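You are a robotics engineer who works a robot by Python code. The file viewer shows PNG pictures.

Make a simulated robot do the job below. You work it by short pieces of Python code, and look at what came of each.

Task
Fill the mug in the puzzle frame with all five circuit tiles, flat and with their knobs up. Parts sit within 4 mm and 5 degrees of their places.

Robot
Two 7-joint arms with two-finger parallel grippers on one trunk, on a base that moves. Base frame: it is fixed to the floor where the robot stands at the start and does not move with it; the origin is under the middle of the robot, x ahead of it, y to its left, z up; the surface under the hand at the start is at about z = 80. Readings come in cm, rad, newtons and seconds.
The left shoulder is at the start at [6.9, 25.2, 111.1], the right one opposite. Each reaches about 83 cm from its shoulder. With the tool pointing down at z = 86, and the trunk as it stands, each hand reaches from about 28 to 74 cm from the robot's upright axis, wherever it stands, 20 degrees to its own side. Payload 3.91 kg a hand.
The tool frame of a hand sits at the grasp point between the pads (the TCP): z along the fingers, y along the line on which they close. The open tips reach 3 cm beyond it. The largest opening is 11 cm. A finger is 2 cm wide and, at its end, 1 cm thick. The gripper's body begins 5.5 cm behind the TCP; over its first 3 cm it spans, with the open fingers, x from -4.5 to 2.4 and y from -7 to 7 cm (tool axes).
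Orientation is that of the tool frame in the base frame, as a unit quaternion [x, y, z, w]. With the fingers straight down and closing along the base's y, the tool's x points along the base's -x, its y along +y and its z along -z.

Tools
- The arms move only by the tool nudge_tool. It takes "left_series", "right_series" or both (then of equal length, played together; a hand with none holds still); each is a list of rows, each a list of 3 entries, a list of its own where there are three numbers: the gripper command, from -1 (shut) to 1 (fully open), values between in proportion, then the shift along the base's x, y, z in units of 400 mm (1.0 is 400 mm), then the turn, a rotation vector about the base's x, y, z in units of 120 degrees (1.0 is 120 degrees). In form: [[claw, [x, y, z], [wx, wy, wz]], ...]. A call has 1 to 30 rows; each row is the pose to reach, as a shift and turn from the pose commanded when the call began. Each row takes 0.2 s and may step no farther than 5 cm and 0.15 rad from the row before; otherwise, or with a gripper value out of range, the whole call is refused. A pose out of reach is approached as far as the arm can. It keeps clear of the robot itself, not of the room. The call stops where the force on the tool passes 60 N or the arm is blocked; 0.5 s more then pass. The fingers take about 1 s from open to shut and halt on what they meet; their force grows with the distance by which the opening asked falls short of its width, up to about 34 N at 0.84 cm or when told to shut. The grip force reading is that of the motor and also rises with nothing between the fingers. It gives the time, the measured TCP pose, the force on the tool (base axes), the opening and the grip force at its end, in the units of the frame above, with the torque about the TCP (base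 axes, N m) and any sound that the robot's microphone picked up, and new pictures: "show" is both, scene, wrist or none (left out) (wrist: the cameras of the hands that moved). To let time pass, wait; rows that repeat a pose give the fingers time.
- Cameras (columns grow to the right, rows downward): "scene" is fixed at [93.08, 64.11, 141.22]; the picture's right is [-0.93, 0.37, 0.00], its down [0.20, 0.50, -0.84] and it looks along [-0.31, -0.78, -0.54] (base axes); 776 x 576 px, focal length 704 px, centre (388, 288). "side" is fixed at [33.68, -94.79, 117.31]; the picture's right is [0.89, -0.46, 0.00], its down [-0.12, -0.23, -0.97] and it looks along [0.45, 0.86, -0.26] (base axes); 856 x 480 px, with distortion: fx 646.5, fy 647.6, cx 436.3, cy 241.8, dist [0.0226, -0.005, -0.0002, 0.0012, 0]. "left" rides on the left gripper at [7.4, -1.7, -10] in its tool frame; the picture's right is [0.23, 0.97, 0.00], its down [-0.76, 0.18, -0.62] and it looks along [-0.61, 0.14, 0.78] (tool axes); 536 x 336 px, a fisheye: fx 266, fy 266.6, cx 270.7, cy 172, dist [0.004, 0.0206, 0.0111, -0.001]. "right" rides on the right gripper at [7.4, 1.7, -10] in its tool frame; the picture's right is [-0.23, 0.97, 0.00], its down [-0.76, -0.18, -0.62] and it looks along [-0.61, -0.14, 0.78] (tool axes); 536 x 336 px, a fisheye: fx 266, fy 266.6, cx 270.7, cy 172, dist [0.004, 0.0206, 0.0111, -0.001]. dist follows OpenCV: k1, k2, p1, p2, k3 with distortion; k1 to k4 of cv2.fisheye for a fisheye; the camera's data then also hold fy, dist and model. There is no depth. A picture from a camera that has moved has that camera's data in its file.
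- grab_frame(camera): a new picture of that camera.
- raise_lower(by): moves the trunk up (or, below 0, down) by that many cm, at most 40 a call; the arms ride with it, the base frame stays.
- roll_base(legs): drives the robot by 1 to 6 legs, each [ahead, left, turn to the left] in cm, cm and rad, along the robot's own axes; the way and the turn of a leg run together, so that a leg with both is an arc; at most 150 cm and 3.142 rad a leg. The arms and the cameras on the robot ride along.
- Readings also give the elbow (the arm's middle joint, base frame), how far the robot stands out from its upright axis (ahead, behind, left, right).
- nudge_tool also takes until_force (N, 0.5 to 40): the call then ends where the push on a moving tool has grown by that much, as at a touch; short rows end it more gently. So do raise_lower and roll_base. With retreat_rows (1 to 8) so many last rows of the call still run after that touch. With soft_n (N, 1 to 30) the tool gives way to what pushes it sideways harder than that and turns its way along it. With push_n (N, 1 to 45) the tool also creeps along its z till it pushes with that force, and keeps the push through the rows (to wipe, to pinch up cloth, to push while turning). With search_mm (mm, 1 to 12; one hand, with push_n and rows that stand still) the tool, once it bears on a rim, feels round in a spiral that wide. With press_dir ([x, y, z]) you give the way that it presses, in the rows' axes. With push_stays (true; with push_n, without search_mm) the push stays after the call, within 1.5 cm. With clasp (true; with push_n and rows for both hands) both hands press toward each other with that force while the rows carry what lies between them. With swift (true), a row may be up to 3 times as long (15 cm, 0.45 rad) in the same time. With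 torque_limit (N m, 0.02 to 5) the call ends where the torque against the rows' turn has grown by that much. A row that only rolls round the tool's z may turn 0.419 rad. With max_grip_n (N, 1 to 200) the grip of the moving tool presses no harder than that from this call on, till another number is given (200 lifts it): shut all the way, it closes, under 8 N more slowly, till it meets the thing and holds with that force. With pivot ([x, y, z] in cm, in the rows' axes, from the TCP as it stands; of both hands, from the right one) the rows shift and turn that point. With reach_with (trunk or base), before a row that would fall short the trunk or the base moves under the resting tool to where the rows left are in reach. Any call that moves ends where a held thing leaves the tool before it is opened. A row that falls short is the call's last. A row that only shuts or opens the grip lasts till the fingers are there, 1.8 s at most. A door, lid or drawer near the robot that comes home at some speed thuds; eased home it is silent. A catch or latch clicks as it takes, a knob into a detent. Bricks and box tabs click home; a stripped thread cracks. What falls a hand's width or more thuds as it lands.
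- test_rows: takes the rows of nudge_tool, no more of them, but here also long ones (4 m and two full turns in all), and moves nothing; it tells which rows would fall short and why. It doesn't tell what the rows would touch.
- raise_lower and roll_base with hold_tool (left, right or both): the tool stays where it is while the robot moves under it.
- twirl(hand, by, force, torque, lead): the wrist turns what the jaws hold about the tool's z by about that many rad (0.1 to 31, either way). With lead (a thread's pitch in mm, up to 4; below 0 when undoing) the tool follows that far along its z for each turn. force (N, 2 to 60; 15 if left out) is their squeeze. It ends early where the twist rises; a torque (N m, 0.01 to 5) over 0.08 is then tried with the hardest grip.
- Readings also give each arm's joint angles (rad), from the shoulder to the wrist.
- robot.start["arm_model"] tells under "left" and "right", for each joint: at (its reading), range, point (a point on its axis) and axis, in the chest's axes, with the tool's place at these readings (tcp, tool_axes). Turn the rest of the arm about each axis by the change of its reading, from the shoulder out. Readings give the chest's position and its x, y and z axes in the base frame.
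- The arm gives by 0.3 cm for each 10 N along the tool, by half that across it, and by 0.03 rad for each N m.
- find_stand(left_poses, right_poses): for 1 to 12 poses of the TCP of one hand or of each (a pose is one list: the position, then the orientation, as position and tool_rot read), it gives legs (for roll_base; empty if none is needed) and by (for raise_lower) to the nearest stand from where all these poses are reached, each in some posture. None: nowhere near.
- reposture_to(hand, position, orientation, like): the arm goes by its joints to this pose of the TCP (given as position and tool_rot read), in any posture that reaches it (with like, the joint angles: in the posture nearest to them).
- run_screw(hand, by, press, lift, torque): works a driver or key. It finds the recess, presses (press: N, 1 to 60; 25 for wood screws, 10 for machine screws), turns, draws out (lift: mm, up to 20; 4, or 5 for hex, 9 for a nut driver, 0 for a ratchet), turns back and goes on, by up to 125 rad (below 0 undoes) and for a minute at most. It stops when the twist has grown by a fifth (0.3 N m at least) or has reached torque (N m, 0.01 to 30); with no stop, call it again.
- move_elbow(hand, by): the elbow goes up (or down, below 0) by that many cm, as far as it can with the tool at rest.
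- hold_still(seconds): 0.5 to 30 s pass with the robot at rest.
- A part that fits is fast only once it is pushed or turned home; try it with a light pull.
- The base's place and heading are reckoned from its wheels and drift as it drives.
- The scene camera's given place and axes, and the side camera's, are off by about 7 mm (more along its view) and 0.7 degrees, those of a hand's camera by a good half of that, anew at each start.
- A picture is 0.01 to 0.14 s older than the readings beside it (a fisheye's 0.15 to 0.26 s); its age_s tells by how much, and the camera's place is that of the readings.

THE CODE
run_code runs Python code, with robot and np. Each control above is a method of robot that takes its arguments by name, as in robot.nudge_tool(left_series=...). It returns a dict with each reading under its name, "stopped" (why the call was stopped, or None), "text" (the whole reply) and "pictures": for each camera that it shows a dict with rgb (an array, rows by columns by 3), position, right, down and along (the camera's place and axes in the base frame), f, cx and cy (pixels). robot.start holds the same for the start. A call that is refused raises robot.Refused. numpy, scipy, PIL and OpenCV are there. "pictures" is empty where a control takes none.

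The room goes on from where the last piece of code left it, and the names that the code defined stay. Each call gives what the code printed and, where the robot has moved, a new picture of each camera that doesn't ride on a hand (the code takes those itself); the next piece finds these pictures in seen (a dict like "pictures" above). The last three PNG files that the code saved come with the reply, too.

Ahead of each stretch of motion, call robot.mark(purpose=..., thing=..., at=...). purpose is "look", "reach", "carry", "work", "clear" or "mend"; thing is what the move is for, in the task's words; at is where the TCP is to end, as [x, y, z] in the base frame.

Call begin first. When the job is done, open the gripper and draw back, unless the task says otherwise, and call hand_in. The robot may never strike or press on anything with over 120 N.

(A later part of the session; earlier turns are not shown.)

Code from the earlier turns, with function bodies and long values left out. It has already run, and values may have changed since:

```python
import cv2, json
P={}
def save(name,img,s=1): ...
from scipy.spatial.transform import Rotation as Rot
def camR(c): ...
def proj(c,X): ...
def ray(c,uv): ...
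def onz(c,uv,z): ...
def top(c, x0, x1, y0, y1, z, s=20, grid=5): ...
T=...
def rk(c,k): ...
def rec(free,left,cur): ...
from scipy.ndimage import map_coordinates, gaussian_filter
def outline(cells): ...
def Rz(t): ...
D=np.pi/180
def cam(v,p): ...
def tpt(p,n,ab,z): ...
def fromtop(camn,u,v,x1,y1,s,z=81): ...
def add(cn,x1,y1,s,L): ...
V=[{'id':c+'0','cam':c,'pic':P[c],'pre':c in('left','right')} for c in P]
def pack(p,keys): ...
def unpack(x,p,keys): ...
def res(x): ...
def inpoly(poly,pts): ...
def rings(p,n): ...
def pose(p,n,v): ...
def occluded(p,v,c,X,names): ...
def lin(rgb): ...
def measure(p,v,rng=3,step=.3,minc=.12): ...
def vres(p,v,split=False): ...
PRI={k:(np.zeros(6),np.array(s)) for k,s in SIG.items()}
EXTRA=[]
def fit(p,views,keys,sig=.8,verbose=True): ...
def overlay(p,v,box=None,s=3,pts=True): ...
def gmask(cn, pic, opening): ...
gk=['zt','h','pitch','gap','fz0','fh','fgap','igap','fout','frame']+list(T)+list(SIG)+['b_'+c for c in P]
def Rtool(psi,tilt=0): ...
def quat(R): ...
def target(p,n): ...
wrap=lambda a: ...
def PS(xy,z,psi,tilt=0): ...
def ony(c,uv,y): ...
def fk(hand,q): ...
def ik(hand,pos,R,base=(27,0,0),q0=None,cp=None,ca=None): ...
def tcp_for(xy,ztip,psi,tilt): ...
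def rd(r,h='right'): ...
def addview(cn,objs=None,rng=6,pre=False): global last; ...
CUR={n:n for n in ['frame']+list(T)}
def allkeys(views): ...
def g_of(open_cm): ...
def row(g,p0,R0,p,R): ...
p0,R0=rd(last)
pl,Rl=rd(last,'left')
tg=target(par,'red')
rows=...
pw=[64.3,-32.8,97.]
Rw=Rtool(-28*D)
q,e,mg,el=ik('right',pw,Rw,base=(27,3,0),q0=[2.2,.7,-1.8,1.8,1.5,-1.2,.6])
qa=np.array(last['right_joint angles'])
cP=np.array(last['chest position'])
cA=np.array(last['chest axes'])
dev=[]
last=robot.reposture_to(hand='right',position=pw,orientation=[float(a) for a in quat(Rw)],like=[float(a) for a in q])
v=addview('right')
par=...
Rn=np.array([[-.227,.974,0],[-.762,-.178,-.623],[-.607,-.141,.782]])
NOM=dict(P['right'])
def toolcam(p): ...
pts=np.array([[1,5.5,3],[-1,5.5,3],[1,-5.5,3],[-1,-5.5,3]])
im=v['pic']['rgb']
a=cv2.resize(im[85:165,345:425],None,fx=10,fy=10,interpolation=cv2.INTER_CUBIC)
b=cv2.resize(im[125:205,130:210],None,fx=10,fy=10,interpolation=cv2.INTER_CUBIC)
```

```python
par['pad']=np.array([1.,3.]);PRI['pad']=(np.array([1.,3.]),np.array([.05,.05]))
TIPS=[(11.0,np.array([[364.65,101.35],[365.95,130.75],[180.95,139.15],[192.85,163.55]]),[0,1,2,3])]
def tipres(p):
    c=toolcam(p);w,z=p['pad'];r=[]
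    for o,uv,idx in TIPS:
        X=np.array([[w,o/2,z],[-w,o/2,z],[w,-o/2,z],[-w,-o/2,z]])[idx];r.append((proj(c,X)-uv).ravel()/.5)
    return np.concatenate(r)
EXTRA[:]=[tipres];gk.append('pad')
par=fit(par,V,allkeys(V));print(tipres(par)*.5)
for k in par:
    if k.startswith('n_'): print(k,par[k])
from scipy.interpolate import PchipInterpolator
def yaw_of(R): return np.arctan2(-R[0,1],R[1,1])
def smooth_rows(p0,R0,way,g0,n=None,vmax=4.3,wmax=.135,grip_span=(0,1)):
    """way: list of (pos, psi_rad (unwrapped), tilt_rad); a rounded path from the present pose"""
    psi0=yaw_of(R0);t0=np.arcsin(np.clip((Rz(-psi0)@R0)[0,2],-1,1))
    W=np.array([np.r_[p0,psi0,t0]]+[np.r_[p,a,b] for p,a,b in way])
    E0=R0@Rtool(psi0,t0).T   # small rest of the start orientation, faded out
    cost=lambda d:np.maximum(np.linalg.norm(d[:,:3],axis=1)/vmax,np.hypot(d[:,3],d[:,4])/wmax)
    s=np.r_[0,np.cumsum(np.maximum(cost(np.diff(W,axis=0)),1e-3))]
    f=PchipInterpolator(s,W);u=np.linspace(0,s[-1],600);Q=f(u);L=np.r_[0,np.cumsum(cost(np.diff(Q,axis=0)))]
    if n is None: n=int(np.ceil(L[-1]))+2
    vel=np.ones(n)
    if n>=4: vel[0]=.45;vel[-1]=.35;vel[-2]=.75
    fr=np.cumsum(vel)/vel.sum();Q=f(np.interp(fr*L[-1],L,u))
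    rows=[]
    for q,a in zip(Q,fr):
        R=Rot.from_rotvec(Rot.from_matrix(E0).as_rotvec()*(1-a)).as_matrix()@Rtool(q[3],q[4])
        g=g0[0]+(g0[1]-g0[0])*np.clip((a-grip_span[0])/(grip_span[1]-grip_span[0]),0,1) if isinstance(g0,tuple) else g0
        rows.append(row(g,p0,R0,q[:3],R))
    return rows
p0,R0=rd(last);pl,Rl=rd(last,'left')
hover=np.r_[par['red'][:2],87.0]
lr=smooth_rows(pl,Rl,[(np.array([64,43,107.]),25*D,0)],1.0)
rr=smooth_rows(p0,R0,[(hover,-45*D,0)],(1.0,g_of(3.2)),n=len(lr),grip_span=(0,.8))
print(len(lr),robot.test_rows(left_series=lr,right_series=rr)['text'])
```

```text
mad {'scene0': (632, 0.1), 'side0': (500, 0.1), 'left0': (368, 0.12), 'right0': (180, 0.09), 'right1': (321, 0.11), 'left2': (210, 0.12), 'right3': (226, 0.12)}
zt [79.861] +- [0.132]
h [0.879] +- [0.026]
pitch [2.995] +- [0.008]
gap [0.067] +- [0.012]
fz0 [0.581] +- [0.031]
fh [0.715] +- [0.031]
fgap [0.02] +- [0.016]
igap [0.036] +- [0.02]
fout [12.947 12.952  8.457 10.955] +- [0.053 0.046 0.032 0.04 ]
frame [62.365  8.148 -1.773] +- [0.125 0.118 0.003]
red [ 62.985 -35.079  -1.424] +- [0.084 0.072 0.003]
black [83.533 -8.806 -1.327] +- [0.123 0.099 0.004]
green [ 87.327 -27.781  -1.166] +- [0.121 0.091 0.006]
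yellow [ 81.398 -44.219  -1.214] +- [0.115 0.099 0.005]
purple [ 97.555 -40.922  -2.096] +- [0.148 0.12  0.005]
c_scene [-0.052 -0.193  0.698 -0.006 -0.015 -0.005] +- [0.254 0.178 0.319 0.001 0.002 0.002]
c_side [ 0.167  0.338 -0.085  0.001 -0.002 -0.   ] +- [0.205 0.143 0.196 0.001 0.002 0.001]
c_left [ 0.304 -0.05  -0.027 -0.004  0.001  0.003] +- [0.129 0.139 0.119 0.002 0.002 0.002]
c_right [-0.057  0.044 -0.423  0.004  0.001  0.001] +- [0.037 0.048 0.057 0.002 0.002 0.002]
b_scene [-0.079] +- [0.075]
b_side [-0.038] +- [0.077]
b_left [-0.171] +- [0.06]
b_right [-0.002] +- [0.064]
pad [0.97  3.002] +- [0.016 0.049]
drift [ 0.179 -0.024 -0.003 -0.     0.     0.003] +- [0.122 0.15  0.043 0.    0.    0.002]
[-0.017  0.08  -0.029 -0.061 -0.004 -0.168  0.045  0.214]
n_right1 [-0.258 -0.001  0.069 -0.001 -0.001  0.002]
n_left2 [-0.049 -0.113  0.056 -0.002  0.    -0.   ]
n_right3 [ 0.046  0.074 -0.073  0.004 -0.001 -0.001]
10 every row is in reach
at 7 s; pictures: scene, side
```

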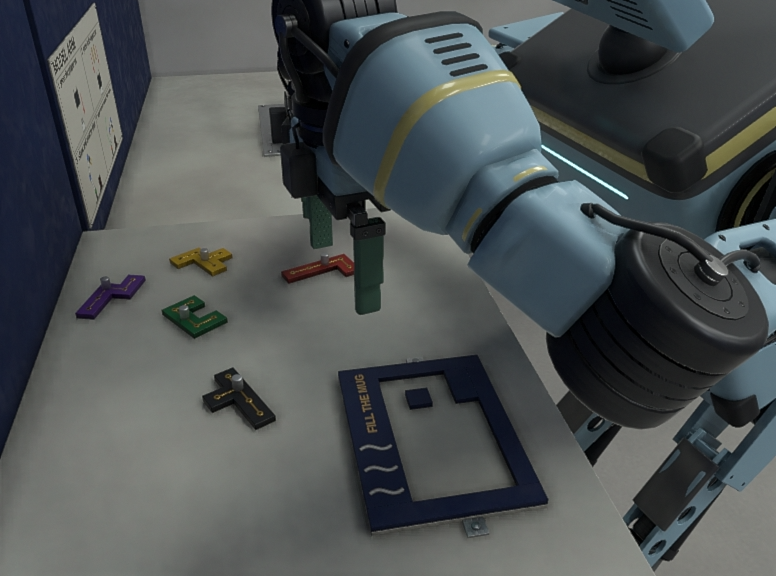

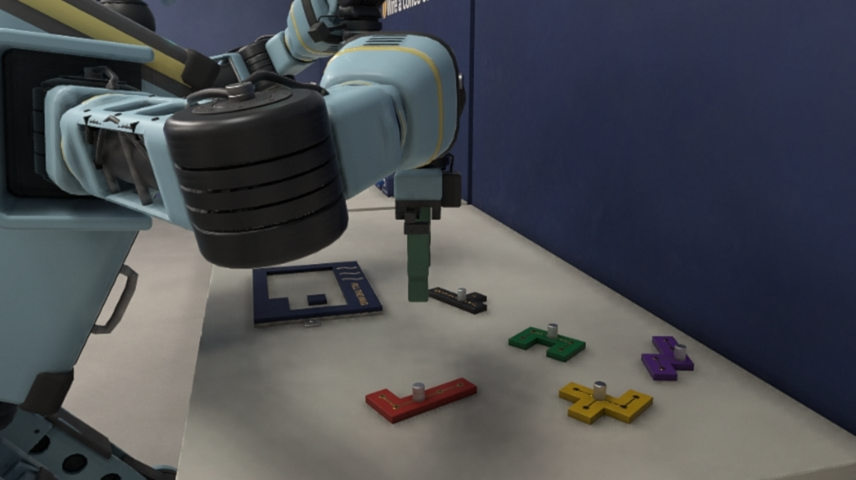

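```python
CMD=[np.array(pw),Rw]
def go(rows,left=None,**kw):
    global last
    a=dict(right_series=rows,**kw)
    if left is not None: a['left_series']=left
    last=robot.nudge_tool(**a)
    g,dp,dw=rows[-1]
    CMD[0]=CMD[0]+np.array(dp)*40;CMD[1]=Rot.from_rotvec(np.array(dw)*120*D).as_matrix()@CMD[1]
    p,R=rd(last)
    print('t',last['time'],'stopped',last['stopped'],'pos',p,'cmd',CMD[0],'roterr',Rot.from_matrix(R@CMD[1].T).as_rotvec(),'F',last['right_wrist_force'],'T',last['right_ft_torque'],'open',last['right_opening'],last['right_gripper_force'],'q',last['right_joint angles'],'elbow',last['right_elbow'],'chest',last['chest position'])
    ex=[l for l in last['text'].split('\n') if not l.startswith(('time','left_','right_','trunk travel','robot x','stands out','chest'))]
    if ex: print(ex)
    if last['stopped']: CMD[0],CMD[1]=p,R
    return last
rr=smooth_rows(*CMD,[(hover,-45*D,0)],(1.0,g_of(3.2)),n=len(lr),grip_span=(0,.8))
robot.mark(purpose="reach",thing="red circuit tile",at=[float(hover[0]),float(hover[1]),84.1])
go(rr,lr)
print(last['left_position'],last['left_elbow'])
v=addview('right');print((v['pic']['position']-v['tcp'])@v['R'])
for it,rg in enumerate((7,3,2)):
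    measure(par,v,rg);par=fit(par,V,allkeys(V),verbose=it==2)
print(par['n_'+v['id']])
save('o1.png',overlay(par,v,None,3))
```

```text
t 9.0 stopped None pos [ 63.07 -35.12  86.95] cmd [ 62.985 -35.079  87.   ] roterr [0.002 0.004 0.003] F [-0.5, -1.3, -0.2] T [0.0, 0.0, -0.03] open 3.22 0.1 q [1.738, 1.475, -1.408, 2.272, 1.44, -1.463, 1.585] elbow [39.69, -54.94, 109.84] chest [32.14, 3.09, 112.3]
["left joints allow a turn about the tool's z of: [4.189, -1.745]", "right joints allow a turn about the tool's z of: [1.396, -4.538]"]
[64.08, 42.88, 106.91] [41.42, 60.64, 114.37]
[ 7.4    1.72  -9.995]
mad {'scene0': (632, 0.1), 'side0': (500, 0.1), 'left0': (368, 0.12), 'right0': (180, 0.1), 'right1': (321, 0.12), 'left2': (210, 0.13), 'right3': (226, 0.17), 'right4': (109, 0.14)}
zt [79.808] +- [0.09]
h [0.879] +- [0.025]
pitch [2.995] +- [0.007]
gap [0.067] +- [0.011]
fz0 [0.575] +- [0.031]
fh [0.715] +- [0.031]
fgap [0.024] +- [0.016]
igap [0.037] +- [0.02]
fout [12.94  12.96   8.464 10.96 ] +- [0.048 0.041 0.03  0.036]
frame [62.392  7.977 -1.773] +- [0.107 0.09  0.002]
red [ 62.997 -35.27   -1.425] +- [0.039 0.043 0.003]
black [83.573 -8.996 -1.327] +- [0.094 0.079 0.004]
green [ 87.38  -27.999  -1.166] +- [0.085 0.071 0.006]
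yellow [ 81.443 -44.444  -1.215] +- [0.077 0.074 0.005]
purple [ 97.618 -41.155  -2.097] +- [0.11  0.101 0.005]
c_scene [-0.004 -0.2    0.685 -0.006 -0.014 -0.005] +- [0.252 0.159 0.285 0.001 0.002 0.002]
c_side [ 0.255  0.324 -0.236  0.002 -0.002 -0.   ] +- [0.196 0.127 0.173 0.001 0.002 0.001]
c_left [ 0.247 -0.105  0.003 -0.003  0.     0.004] +- [0.118 0.137 0.113 0.002 0.002 0.002]
c_right [-0.032  0.04  -0.441  0.004  0.002  0.002] +- [0.035 0.046 0.057 0.002 0.002 0.002]
b_scene [-0.072] +- [0.071]
b_side [-0.022] +- [0.072]
b_left [-0.158] +- [0.057]
b_right [0.014] +- [0.062]
pad [0.971 3.002] +- [0.016 0.049]
drift [ 0.196 -0.082  0.002 -0.    -0.     0.002] +- [0.103 0.135 0.043 0.    0.    0.002]
[-0.005  0.039 -0.003  0.     0.001  0.001]
at 9 s; pictures: scene, side, o1.png
```

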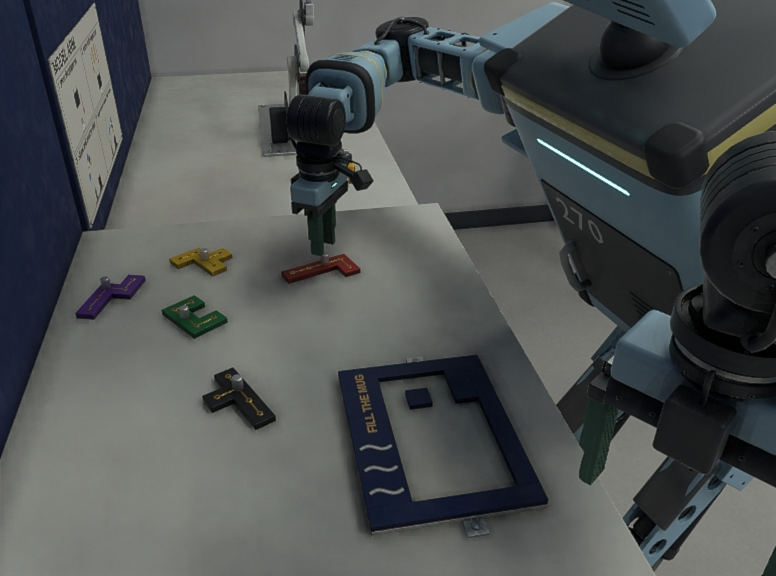

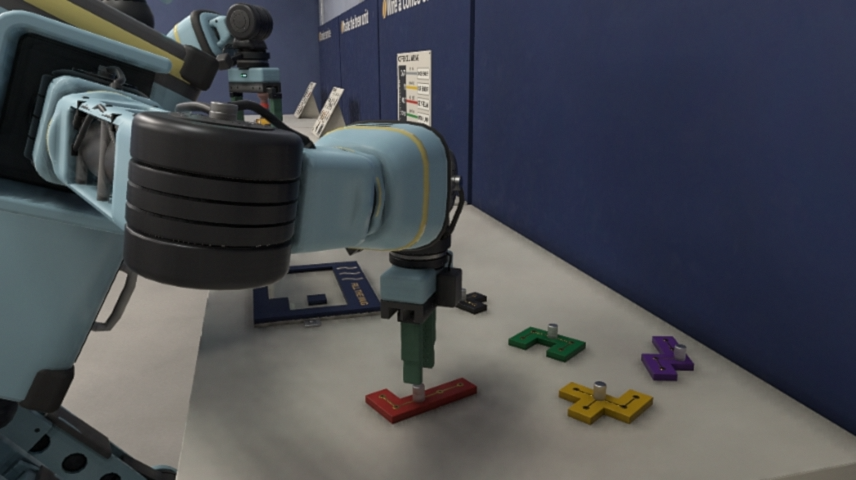

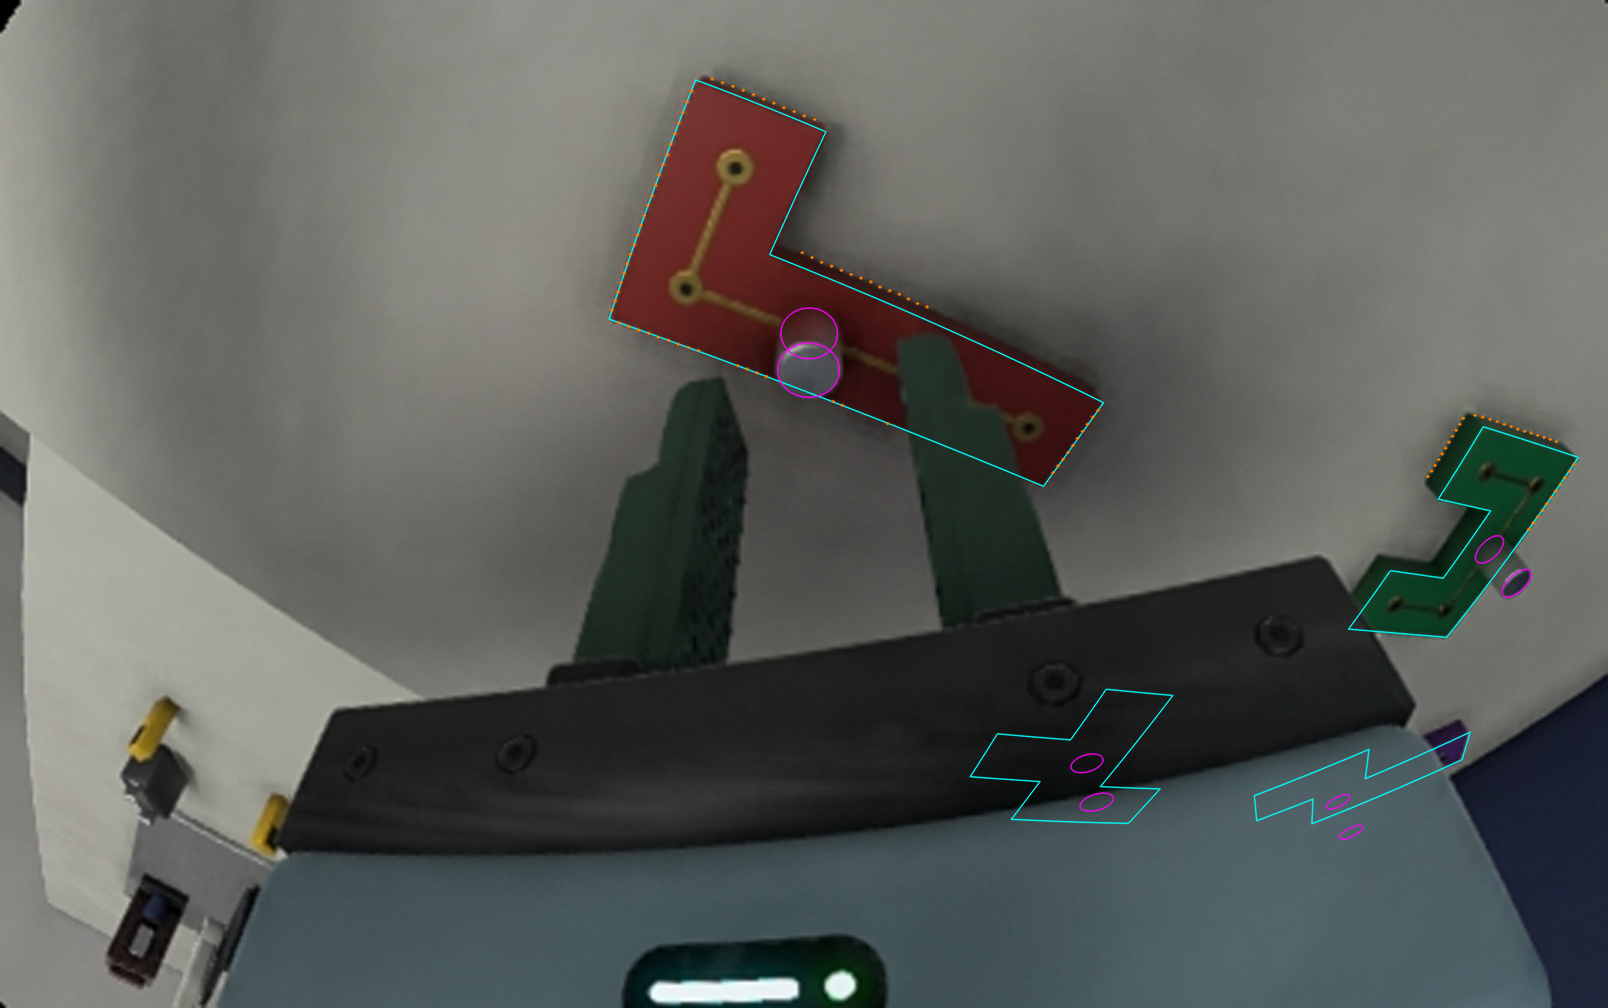

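```python
par['kr']=np.array([.7])
def actual(p,v):
    w=p['n_'+v['id']];return v['tcp']+w[:3],Rot.from_rotvec(w[3:]).as_matrix()@v['R']
def grasp(n,v,tilt=0,clear=.3):
    pa,Ra=actual(par,v);psi=yaw_of(CMD[1]);Rg=Rtool(psi,tilt)
    ztop=par['zt'][0]+par['h'][0];ztip=ztop+clear+np.sin(tilt)*1.0
    # pad centre line crosses the knob's axis at mid height of the contact
    zmid=(ztip+ztop+par['kh'][0])/2;k=np.r_[par[n][:2],zmid]
    goal=k-Rg[:,2]*(3-(zmid-ztip)/np.cos(tilt))
    d=goal-pa;print('grasp goal',goal,'shift',d)
    dw=Rot.from_matrix(Rg@CMD[1].T).as_rotvec()
    f=lambda g,a,b:[g,[float(d[0]*a/40),float(d[1]*a/40),float(d[2]*b/40)],[float(x) for x in dw*a/(120*D)]]
    return [f(g_of(3.0),.6,.3),f(g_of(2.7),.95,.7),f(g_of(2.4),1,.93),f(g_of(2.2),1,1),f(-1.,1,1)],goal
rows,goal=grasp('red',v)
robot.mark(purpose="reach",thing="red circuit tile",at=[float(a) for a in goal])
go(rows)
vg=addview('right')
save('o1.png',overlay(par,vg,None,3))
```

```text
grasp goal [ 62.997 -35.27   83.987] shift [-0.068 -0.189 -2.96 ]
t 10.5 stopped None pos [ 63.01 -35.21  84.14] cmd [ 62.916 -35.267  84.04 ] roterr [0.    0.006 0.004] F [0.0, 1.3, 0.4] T [0.0, 0.03, 0.03] open 1.28 33.9 q [1.677, 1.463, -1.442, 2.248, 1.374, -1.395, 1.583] elbow [40.06, -55.03, 109.24] chest [32.13, 3.09, 112.3]
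["right joints allow a turn about the tool's z of: [1.396, -4.538]"]
at 11 s; pictures: scene, side, o1.png
```

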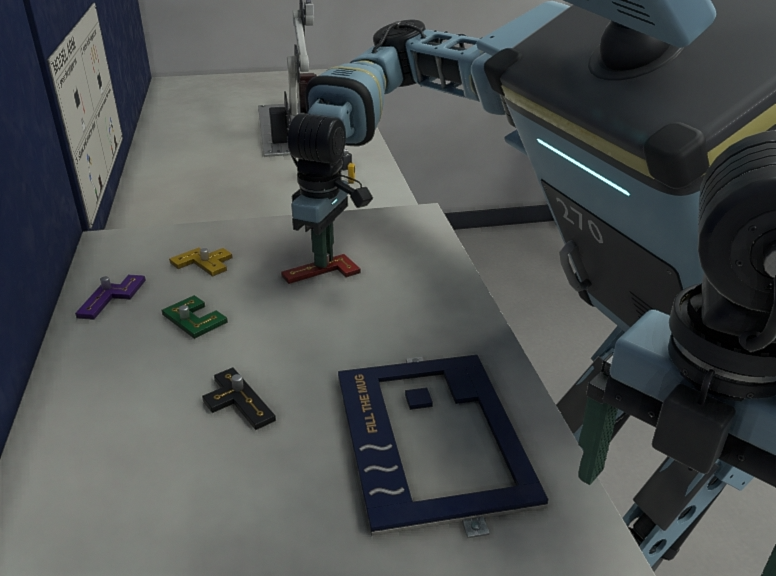

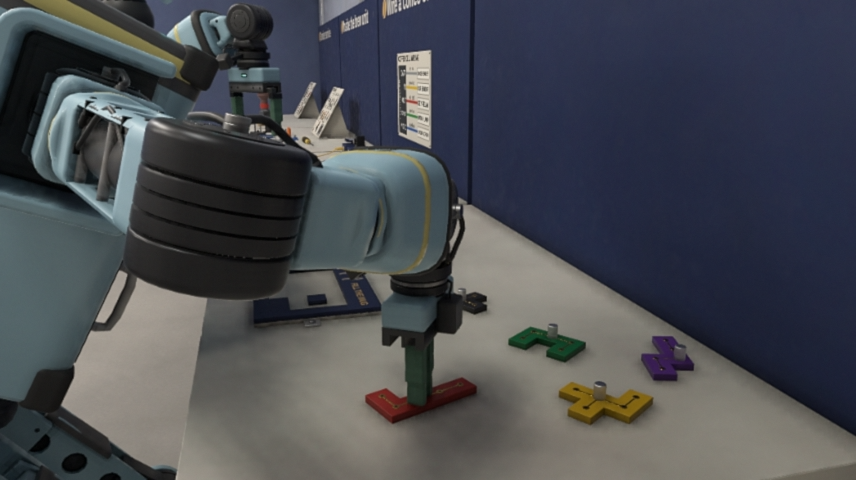

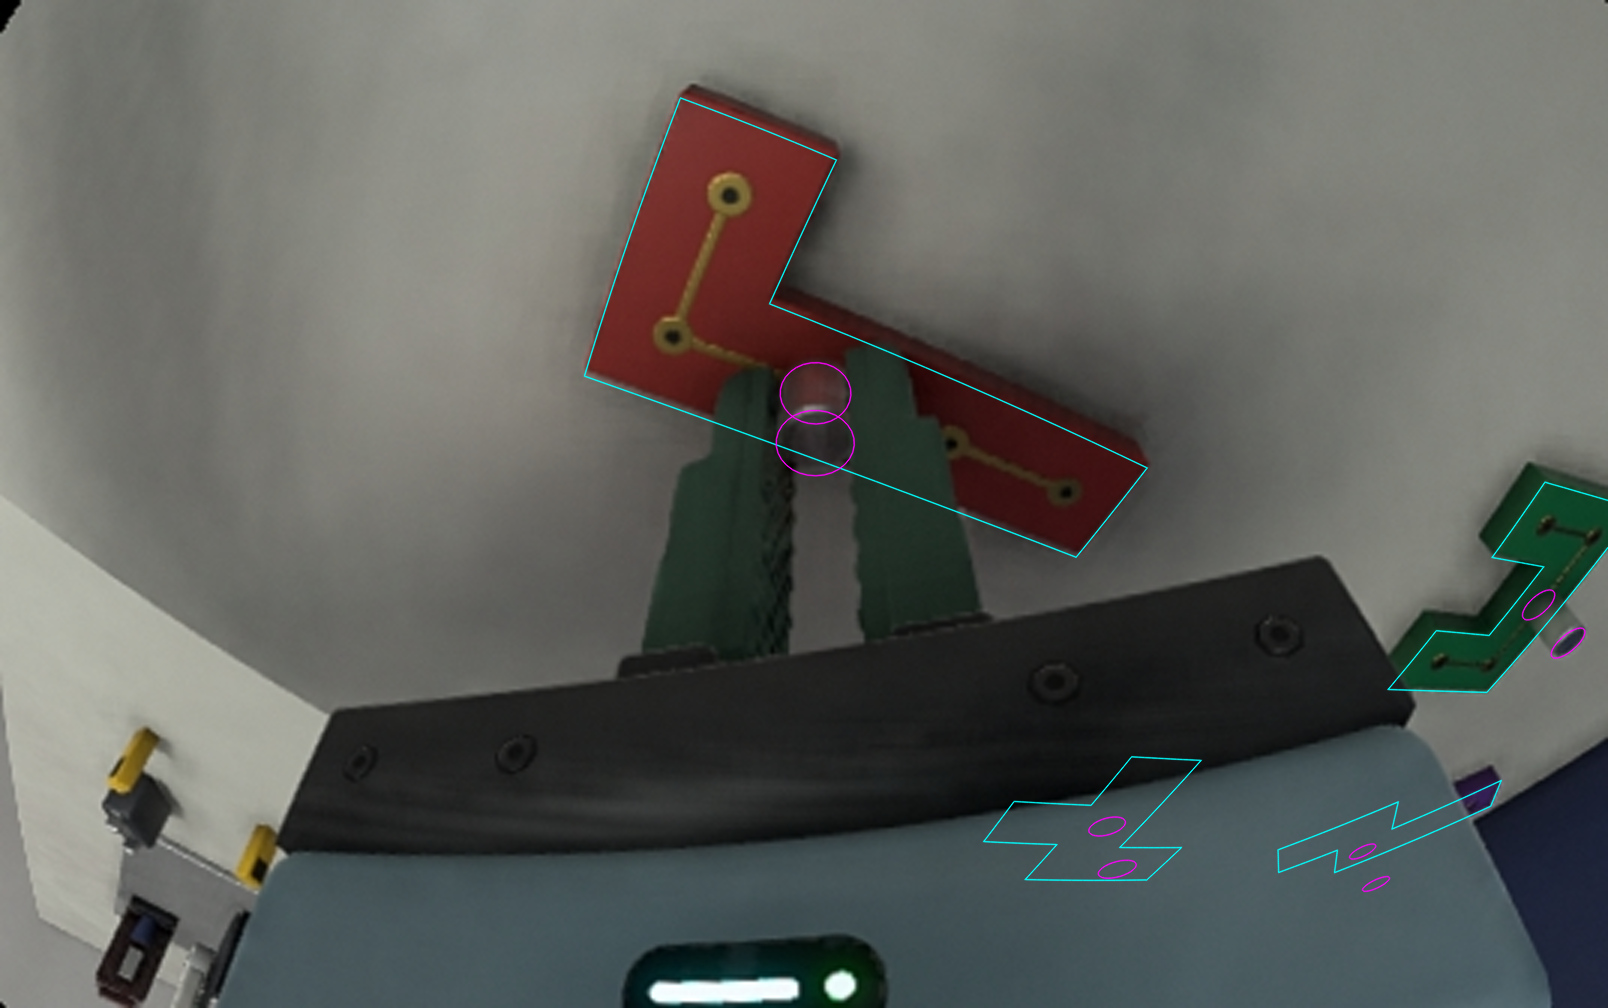

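```python
_measure0=measure
def measure(p,v,rng=3,step=.3,minc=.07):
    c=cam(v,p);names=list(v.get('objs',{n:n for n in ['frame']+list(T)}));out=[];dots=[]
    rgb=v['pic']['rgb'].astype(float)/255;H,W=rgb.shape[:2]
    def samp(q): return np.stack([map_coordinates(rgb[...,k],[q[...,1],q[...,0]],order=1) for k in range(3)],-1)
    for n in names:
        R,t=pose(p,n,v);Cl=(c['position']-t)@R
        for ri,(poly,z0,z1) in enumerate(rings(p,n)):
            for ei in range(len(poly)):
                a=poly[ei];b=poly[(ei+1)%len(poly)];L=np.linalg.norm(b-a);e=(b-a)/L;nr=np.array([e[1],-e[0]])
                facing=(Cl[:2]-a)@nr>0
                if n=='frame' and ri==0 and facing: continue
                z=z0 if facing else z1
                ends=proj(c,np.c_[[a,b],[z,z]]@R.T+t);Lp=np.linalg.norm(ends[1]-ends[0])
                if Lp<6: continue
                m=max(2.5/Lp,.25/L);ss=np.linspace(m,1-m,max(2,min(int(Lp/2.5),int(L/.25))))
                X=np.c_[a+np.outer(ss,b-a),np.full(len(ss),z)]@R.T+t
                uv=proj(c,X);tg=proj(c,X+R@np.r_[e*.01,0])-uv;tg/=np.linalg.norm(tg,axis=1,keepdims=True)
                N=np.c_[tg[:,1],-tg[:,0]];o=proj(c,X+R@np.r_[nr*.01,0])-uv;N*=np.sign((o*N).sum(1))[:,None]
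                ppc=np.abs((o*N).sum(1))/.01
                ok=(uv[:,0]>8)&(uv[:,0]<W-8)&(uv[:,1]>8)&(uv[:,1]<H-8)&((X-c['position'])@c['along']>0)
                for px in (.7,4.):
                    Xo=X+np.outer(px/ppc,R@np.r_[nr,0]);ok&=~occluded(p,v,c,Xo,names)
                    dd=Xo-c['position'];Xf=Xo+dd*((p['zt'][0]+.01-Xo[:,2])/dd[:,2])[:,None]
                    if not(n=='frame' and ri>0) and not v.get('objs',{}).get(n,n).startswith('S_'):
                        ok&=~occluded(p,v,c,Xf,names)
                if 'mask' in v:
                    ui=np.clip(np.round(uv).astype(int),0,[W-1,H-1]);ok&=~v['mask'][ui[:,1],ui[:,0]]
                ts=np.arange(-rng-2,rng+2.01,.25)
                for i in np.where(ok)[0]:
                    pc=sum(samp(uv[i]+np.outer(ts,N[i])+w*tg[i]) for w in(-1,0,1))/3;pr=pc.min(1)
                    gr=np.gradient(gaussian_filter(pr,2));j=8+np.argmax(gr[8:-8])
                    if j<=8 or j>=len(ts)-9: continue
                    if pr[j+8]-pr[j-8]<minc or pr[j+8]<.7*pc[j+8].max(): continue
                    dj=.5*(gr[j-1]-gr[j+1])/(gr[j-1]-2*gr[j]+gr[j+1])
                    out.append((n,ri,ei,ss[i],facing,uv[i]+N[i]*(ts[j]+dj*.25),N[i]))
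        if n!='frame' and v['cam']=='right':
            for ab in T[n]:
                if ab==(0,0): continue
                x0=np.r_[np.array(ab)*p['pitch'][0],p['h'][0]+.01];X0=R@x0+t
                a_=np.linspace(0,6.28,12);ring=(x0+np.c_[np.cos(a_),np.sin(a_),0*a_]*.5)@R.T+t;ru=proj(c,ring)
                if np.linalg.norm(X0-c['position'])>24 or (ru<3).any() or (ru>[W-4,H-4]).any(): continue
                if v['mask'][ru[:,1].astype(int),ru[:,0].astype(int)].any() or occluded(p,v,c,ring+[0,0,.02],names).any(): continue
                s=50;g=np.arange(-45,46)/s;A,B=np.meshgrid(g,g)
                pa=samp(proj(c,(x0+np.stack([A,B,0*A],-1))@R.T+t));pa=pa[...,0]+pa[...,1]
                if n=='yellow': tp=np.clip((np.hypot(*np.meshgrid(g[21:-21],g[21:-21]))-.4)/.08,-.5,.5)
                else:
                    rr_=np.hypot(*np.meshgrid(g[21:-21],g[21:-21]));tp=np.clip((rr_-.17)/.08,-.5,.5)+np.clip((.42-rr_)/.08,-.5,.5)
                cc=cv2.matchTemplate(pa.astype(np.float32),tp.astype(np.float32),cv2.TM_CCOEFF_NORMED)
                j,i=np.unravel_index(cc.argmax(),cc.shape)
                if cc.max()<.55 or min(i,j)<1 or max(i,j)>cc.shape[0]-2: continue
                di=.5*(cc[j,i-1]-cc[j,i+1])/(cc[j,i-1]-2*cc[j,i]+cc[j,i+1]);dj=.5*(cc[j-1,i]-cc[j+1,i])/(cc[j-1,i]-2*cc[j,i]+cc[j+1,i])
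                dots.append((n,np.array(ab),proj(c,R@(x0+[(i+di-21)/s,(j+dj-21)/s,0])+t)))
    M={}
    for o in out: M.setdefault((o[0],o[1]),[]).append(o[2:])
    v['M']={k:[np.array(x) for x in zip(*L)] for k,L in M.items()};v['dots']=dots
    return len(out),len(dots)
_vres0=vres
def vres(p,v,split=False):
    r=_vres0(p,v,True);c=cam(v,p);dd=[]
    for n,ab,uv in v.get('dots',[]):
        R,t=pose(p,n,v);dd+=list(proj(c,R@np.r_[ab*p['pitch'][0],p['h'][0]+.01]+t)-uv)
    if dd: r['dots']=np.array(dd)
    if split: return r
    if dd: r['dots']=np.tile(r['dots'],4)
    return np.concatenate(list(r.values())) if r else np.zeros(0)
# narrower finger mask
_gm0=gmask
def gmask(cn,pic,opening):
    H,W=pic['rgb'].shape[:2];m=np.zeros((H,W),np.uint8);c=toolcam(par)
    def box(xs,ys,zs):
        pts=np.array([[x,y,z] for x in np.linspace(*xs,5) for y in np.linspace(*ys,3) for z in np.linspace(*zs,5)])
        cv2.fillConvexPoly(m,cv2.convexHull(np.round(proj(c,pts)).astype(np.int32)),1)
    for y in np.arange(-7,7,.5): box((-4.5,2.45),(y,y+.5),(-8.5,-5.45))
    for s_ in (1,-1):
        box((-1.05,1.05),(s_*opening/2,s_*(opening/2+1.0)),(0,3.05));box((-1.15,1.15),(s_*opening/2,s_*(opening/2+1.4)),(-5.5,.3))
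    return cv2.dilate(m,np.ones((9,9),np.uint8))>0
for w in V:
    if w['cam']=='right' and 'open' in w: w['mask']=gmask('right',w['pic'],w['open'])
par['red_g']=par['red'].copy();vg['objs']['red']='red_g'
for it,rg in enumerate((3,2)):
    print([measure(par,w,rg) for w in V[-4:]]);par=fit(par,V,allkeys(V)+['red_g'],verbose=it==1)
for w in V[-3:]: print(w['id'],par['n_'+w['id']],{k:(round(float(np.mean(x)),2),round(float(np.std(x)),2)) for k,x in vres(par,w,True).items()},vres(par,w,True).get('dots'))
im=overlay(par,vg,(150,0,420,220),5);mm=cv2.resize(vg['mask'][0:220,150:420].astype(np.uint8),None,fx=5,fy=5)>0;im[mm]=im[mm]*.8+np.array([30,0,30]);save('o1.png',im)
```

```text
[(242, 0), (231, 0), (140, 2), (115, 2)]
[(239, 0), (231, 0), (140, 2), (122, 2)]
mad {'scene0': (632, 0.1), 'side0': (500, 0.1), 'left0': (368, 0.14), 'right0': (180, 0.1), 'right1': (321, 0.11), 'left2': (239, 0.18), 'right3': (231, 0.18), 'right4': (156, 0.16), 'right5': (138, 0.15)}
zt [79.82] +- [0.08]
h [0.881] +- [0.023]
pitch [2.994] +- [0.007]
gap [0.062] +- [0.009]
fz0 [0.577] +- [0.031]
fh [0.714] +- [0.03]
fgap [0.021] +- [0.016]
igap [0.032] +- [0.02]
fout [12.957 12.965  8.464 10.969] +- [0.045 0.04  0.028 0.034]
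frame [62.394  7.985 -1.773] +- [0.106 0.085 0.002]
red [ 62.992 -35.259  -1.425] +- [0.037 0.039 0.003]
black [83.558 -8.981 -1.327] +- [0.09  0.076 0.004]
green [ 87.364 -27.982  -1.166] +- [0.08  0.067 0.006]
yellow [ 81.428 -44.426  -1.215] +- [0.072 0.067 0.005]
purple [ 97.6   -41.135  -2.096] +- [0.104 0.096 0.005]
c_scene [ 0.005 -0.179  0.707 -0.006 -0.014 -0.005] +- [0.252 0.155 0.272 0.001 0.002 0.002]
c_side [ 0.245  0.332 -0.192  0.001 -0.002 -0.   ] +- [0.192 0.123 0.164 0.001 0.002 0.001]
c_left [ 0.243 -0.077 -0.026 -0.004  0.     0.004] +- [0.115 0.136 0.111 0.002 0.002 0.002]
c_right [-0.039  0.039 -0.441  0.004  0.002  0.002] +- [0.034 0.045 0.057 0.002 0.002 0.002]
b_scene [-0.096] +- [0.066]
b_side [-0.049] +- [0.067]
b_left [-0.178] +- [0.055]
b_right [-0.012] +- [0.058]
pad [0.971 3.002] +- [0.016 0.049]
drift [ 0.196 -0.08  -0.002 -0.    -0.     0.002] +- [0.099 0.133 0.042 0.    0.    0.001]
red_g [ 62.96  -35.144  -1.426] +- [0.037 0.042 0.003]
right3 [ 0.056 -0.067 -0.065  0.003 -0.001 -0.002] {('red', 0): (-0.16, 0.19), ('black', 0): (0.05, 0.11), ('green', 0): (0.22, 0.09), ('yellow', 0): (0.1, 0.17)} None
right4 [-0.011  0.049  0.001  0.     0.001  0.002] {('red', 0): (0.04, 0.22), ('green', 0): (0.07, 0.18), 'dots': (-0.05, 0.19)} [ 0.204 -0.172  0.053 -0.287]
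right5 [ 0.009 -0.011 -0.004  0.    -0.001 -0.001] {('red', 0): (-0.07, 0.23), ('green', 0): (-0.13, 0.1), 'dots': (-0.05, 0.25)} [ 0.287 -0.325  0.101 -0.266]
at 11 s; pictures: o1.png
```

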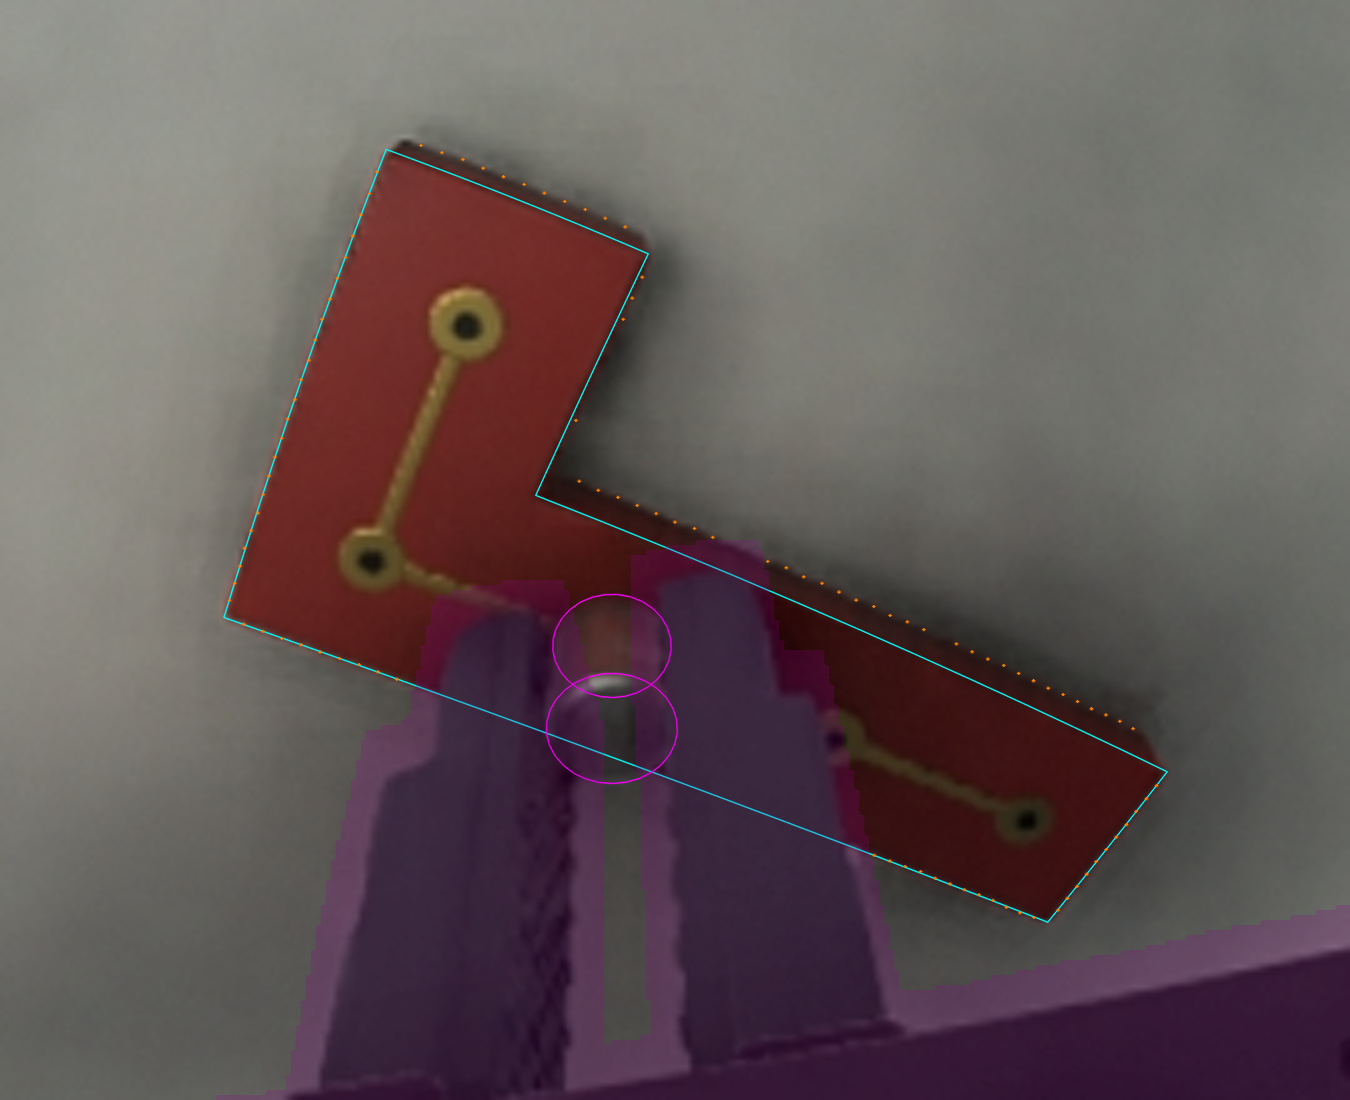

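```python
FL=np.diag([-1.,1,-1])
def set_held(n,v,key):
    pa,Ra=actual(par,v);q=par[key];F=Ra@FL
    t=F.T@(np.r_[q[:2],par['zt'][0]]-pa);Rr=F.T@Rz(q[2])
    z=Rr[:,2];ax=np.cross([0,0,1],z);rv=ax/max(np.linalg.norm(ax),1e-9)*np.arccos(np.clip(z[2],-1,1))
    Rq=Rot.from_rotvec(rv).as_matrix().T@Rr
    par['H_'+n]=np.r_[t,rv[:2],np.arctan2(Rq[1,0],Rq[0,0])]
    PRI['H_'+n]=(par['H_'+n].copy(),np.array([.05,.05,.03,.006,.006,.02]));print('held',par['H_'+n])
def tool_for(n,xyt,zb):
    q=par['H_'+n];Rl=Rot.from_rotvec([q[3],q[4],0]).as_matrix()@Rz(q[5])
    F=Rz(xyt[2])@Rl.T;return np.r_[xyt[:2],zb]-F@q[:3],F@FL
def carry_rows(n,dpsi_hint,zcarry,zhover,tilt=0,via=None):
    tg=target(par,n);pe,Re=tool_for(n,tg,zhover)
    p0,R0=CMD;psi0=yaw_of(R0);dpsi=dpsi_hint+wrap(yaw_of(Re)-psi0-dpsi_hint)
    dz=zcarry-zhover;d=pe-p0;L=np.linalg.norm(d[:2]);zc=pe[2]+dz
    way=[(p0+[0,0,1.6],psi0,tilt),(np.r_[(p0+d*min(.2,6/L))[:2],zc],psi0+dpsi*.12,tilt)]
    if via is not None: way.append((np.r_[via,zc+.5],psi0+dpsi*.52,tilt))
    way+=[(np.r_[(pe-d*min(.15,4/L))[:2],zc],psi0+dpsi*.93,tilt),(pe+[0,0,min(dz*.45,1.5)],psi0+dpsi,tilt),(pe,psi0+dpsi,tilt)]
    return smooth_rows(p0,R0,way,-1.),pe
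set_held('red',vg,'red_g')
ZF=lambda:par['zt'][0]+par['fz0'][0]
rows,pe=carry_rows('red',70*D,84.0,ZF()+par['fh'][0]+.7)
print(len(rows),pe);print(np.array([np.r_[np.array(r[1])*40+CMD[0],r[2][2]*120] for r in rows]).round(1))
t=robot.test_rows(right_series=rows);print(t['text'])
assert 'every row is in reach' in t['text']
robot.mark(purpose="carry",thing="red circuit tile",at=[float(pe[0]),float(pe[1]),float(pe[2]-1.4)])
go(rows)
CUR['red']='H_red'
vh=addview('right')
save('o1.png',overlay(par,vh,None,3))
```

```text
held [-0.078  0.029 -4.316  0.004 -0.004 -0.644]
13 [65.684  1.245 86.126]
[[ 62.9 -35.2  85.8   0. ]
 [ 63.2 -32.   87.8   4.4]
 [ 63.5 -28.1  88.3  10.5]
 [ 63.7 -24.4  88.3  17.6]
 [ 64.  -21.3  88.3  24.8]
 [ 64.2 -18.3  88.3  31.9]
 [ 64.4 -15.4  88.3  39. ]
 [ 64.6 -12.5  88.3  46.2]
 [ 64.9  -9.3  88.3  53.3]
 [ 65.2  -5.7  88.3  60.4]
 [ 65.5  -1.8  88.3  66.7]
 [ 65.7   1.   87.4  70.1]
 [ 65.7   1.2  86.1  70.3]]
every row is in reach
t 12.0 stopped stopped in row 6 (right hand): the held thing left the tool; the commanded pose is now the measured one pos [ 63.66 -25.31  88.3 ] cmd [65.684  1.245 86.126] roterr [-0.004 -0.001 -0.949] F [-0.9, -0.4, 1.0] T [0.0, -0.03, 0.02] open 0.0 26.4 q [1.817, 1.196, -1.414, 2.351, 1.44, -1.58, 1.653] elbow [48.37, -51.75, 107.51] chest [31.9, 3.06, 111.99]
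["right joints allow a turn about the tool's z of: [1.222, -4.538]", 'stopped in row 6 (right hand): the held thing left the tool; the commanded pose is now the measured one']
at 12 s; pictures: scene, side, o1.png
```

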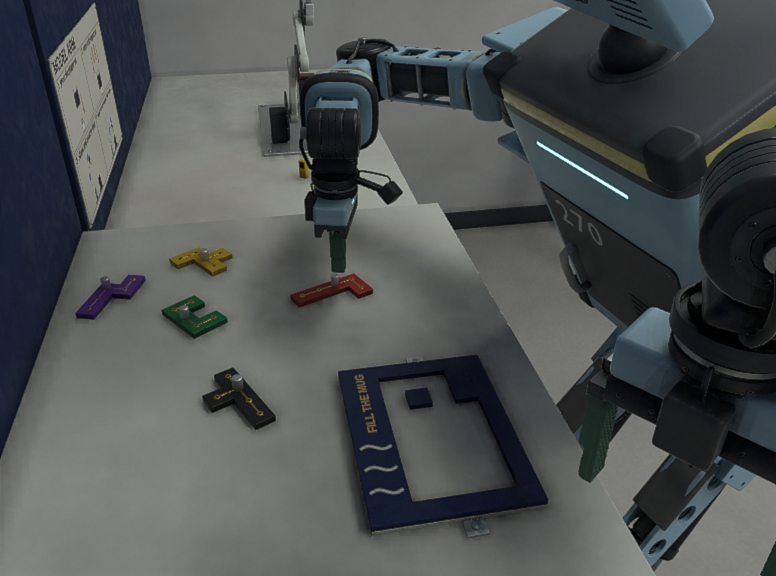

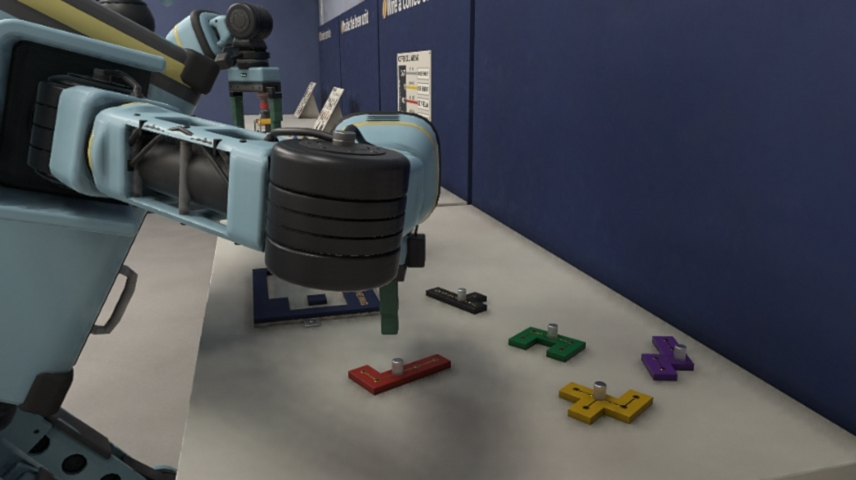

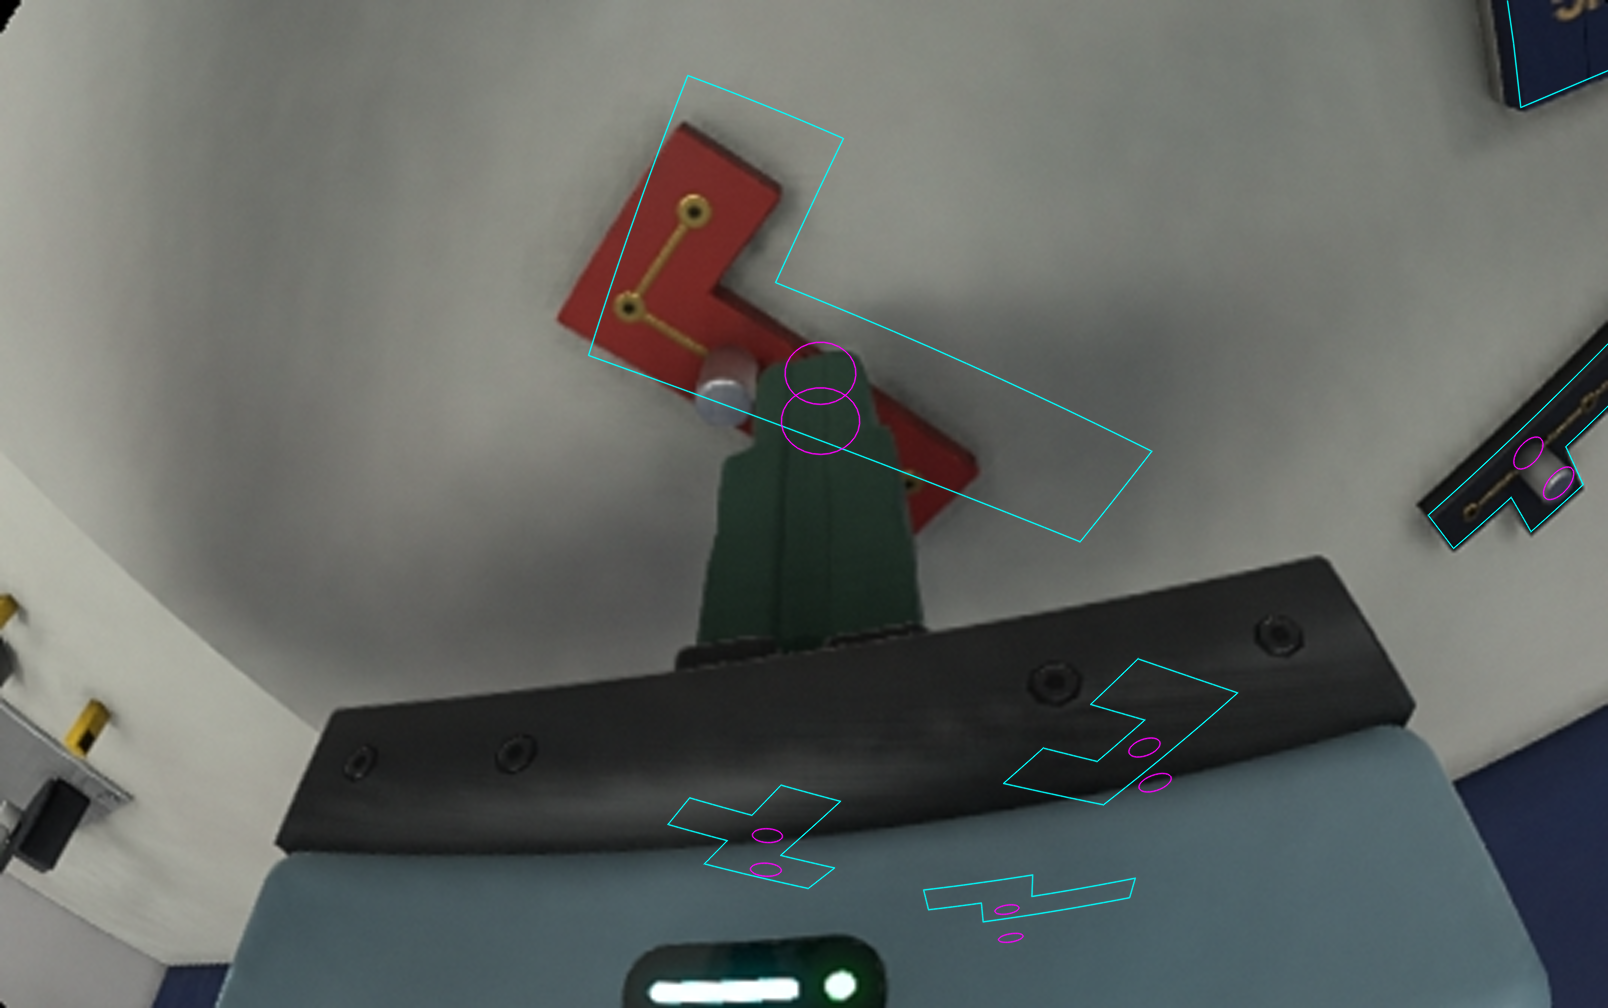

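```python
par['red2']=np.array([63.3,-27.,-1.425+.12]);c=cam(vh,par)
X=onz(c,np.array([[694,211],[629,305]])/3-1/3,par['zt'][0]+par['h'][0]);d=X[1]-X[0];th=np.arctan2(d[1],d[0])
par['red2']=np.r_[(X[1]+Rz(th)@[0,3,0])[:2],th];print(par['red2'])
CUR['red']='red2';vh['objs']['red']='red2';gk+=['red_g','red2']
vs=addview('scene');vd=addview('side');vs['objs']={k:CUR[k] for k in CUR};vd['objs']={k:CUR[k] for k in ('red','green','yellow','purple')}
for it,rg in enumerate((4,2)):
    print([measure(par,w,rg) for w in (vh,vs,vd)]);par=fit(par,V,allkeys(V),verbose=False)
print(par['red2'],par['zt'],par['n_'+vh['id']],{k:(round(float(np.mean(x)),2),round(float(np.std(x)),2)) for k,x in vres(par,vh,True).items()})
br=lambda im,g=.55:(np.clip((im/255.)**g*1.15,0,1)*255).astype(np.uint8)
a=cv2.resize(vg['pic']['rgb'][95:225,205:335],None,fx=6,fy=6,interpolation=cv2.INTER_CUBIC);b=cv2.resize(vh['pic']['rgb'][95:225,205:335],None,fx=6,fy=6,interpolation=cv2.INTER_CUBIC)
save('grip.png',br(np.hstack([a,b])))
save('sidez.png',br(cv2.resize(vd['pic']['rgb'][290:410,340:470],None,fx=8,fy=8,interpolation=cv2.INTER_CUBIC),.7))
save('o1.png',overlay(par,vh,(150,0,420,220),4))
```

```text
[ 63.582 -28.397  -1.383]
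[(149, 2), (642, 0), (274, 0)]
[(151, 2), (651, 0), (273, 0)]
[ 63.557 -28.286  -1.372] [79.881] [-0.012  0.03  -0.054 -0.     0.001  0.001] {('frame', 0): (-0.2, 0.05), ('red', 0): (-0.15, 0.24), ('black', 0): (0.08, 0.25), 'dots': (0.09, 0.2)}
at 12 s; pictures: grip.png, sidez.png, o1.png
```

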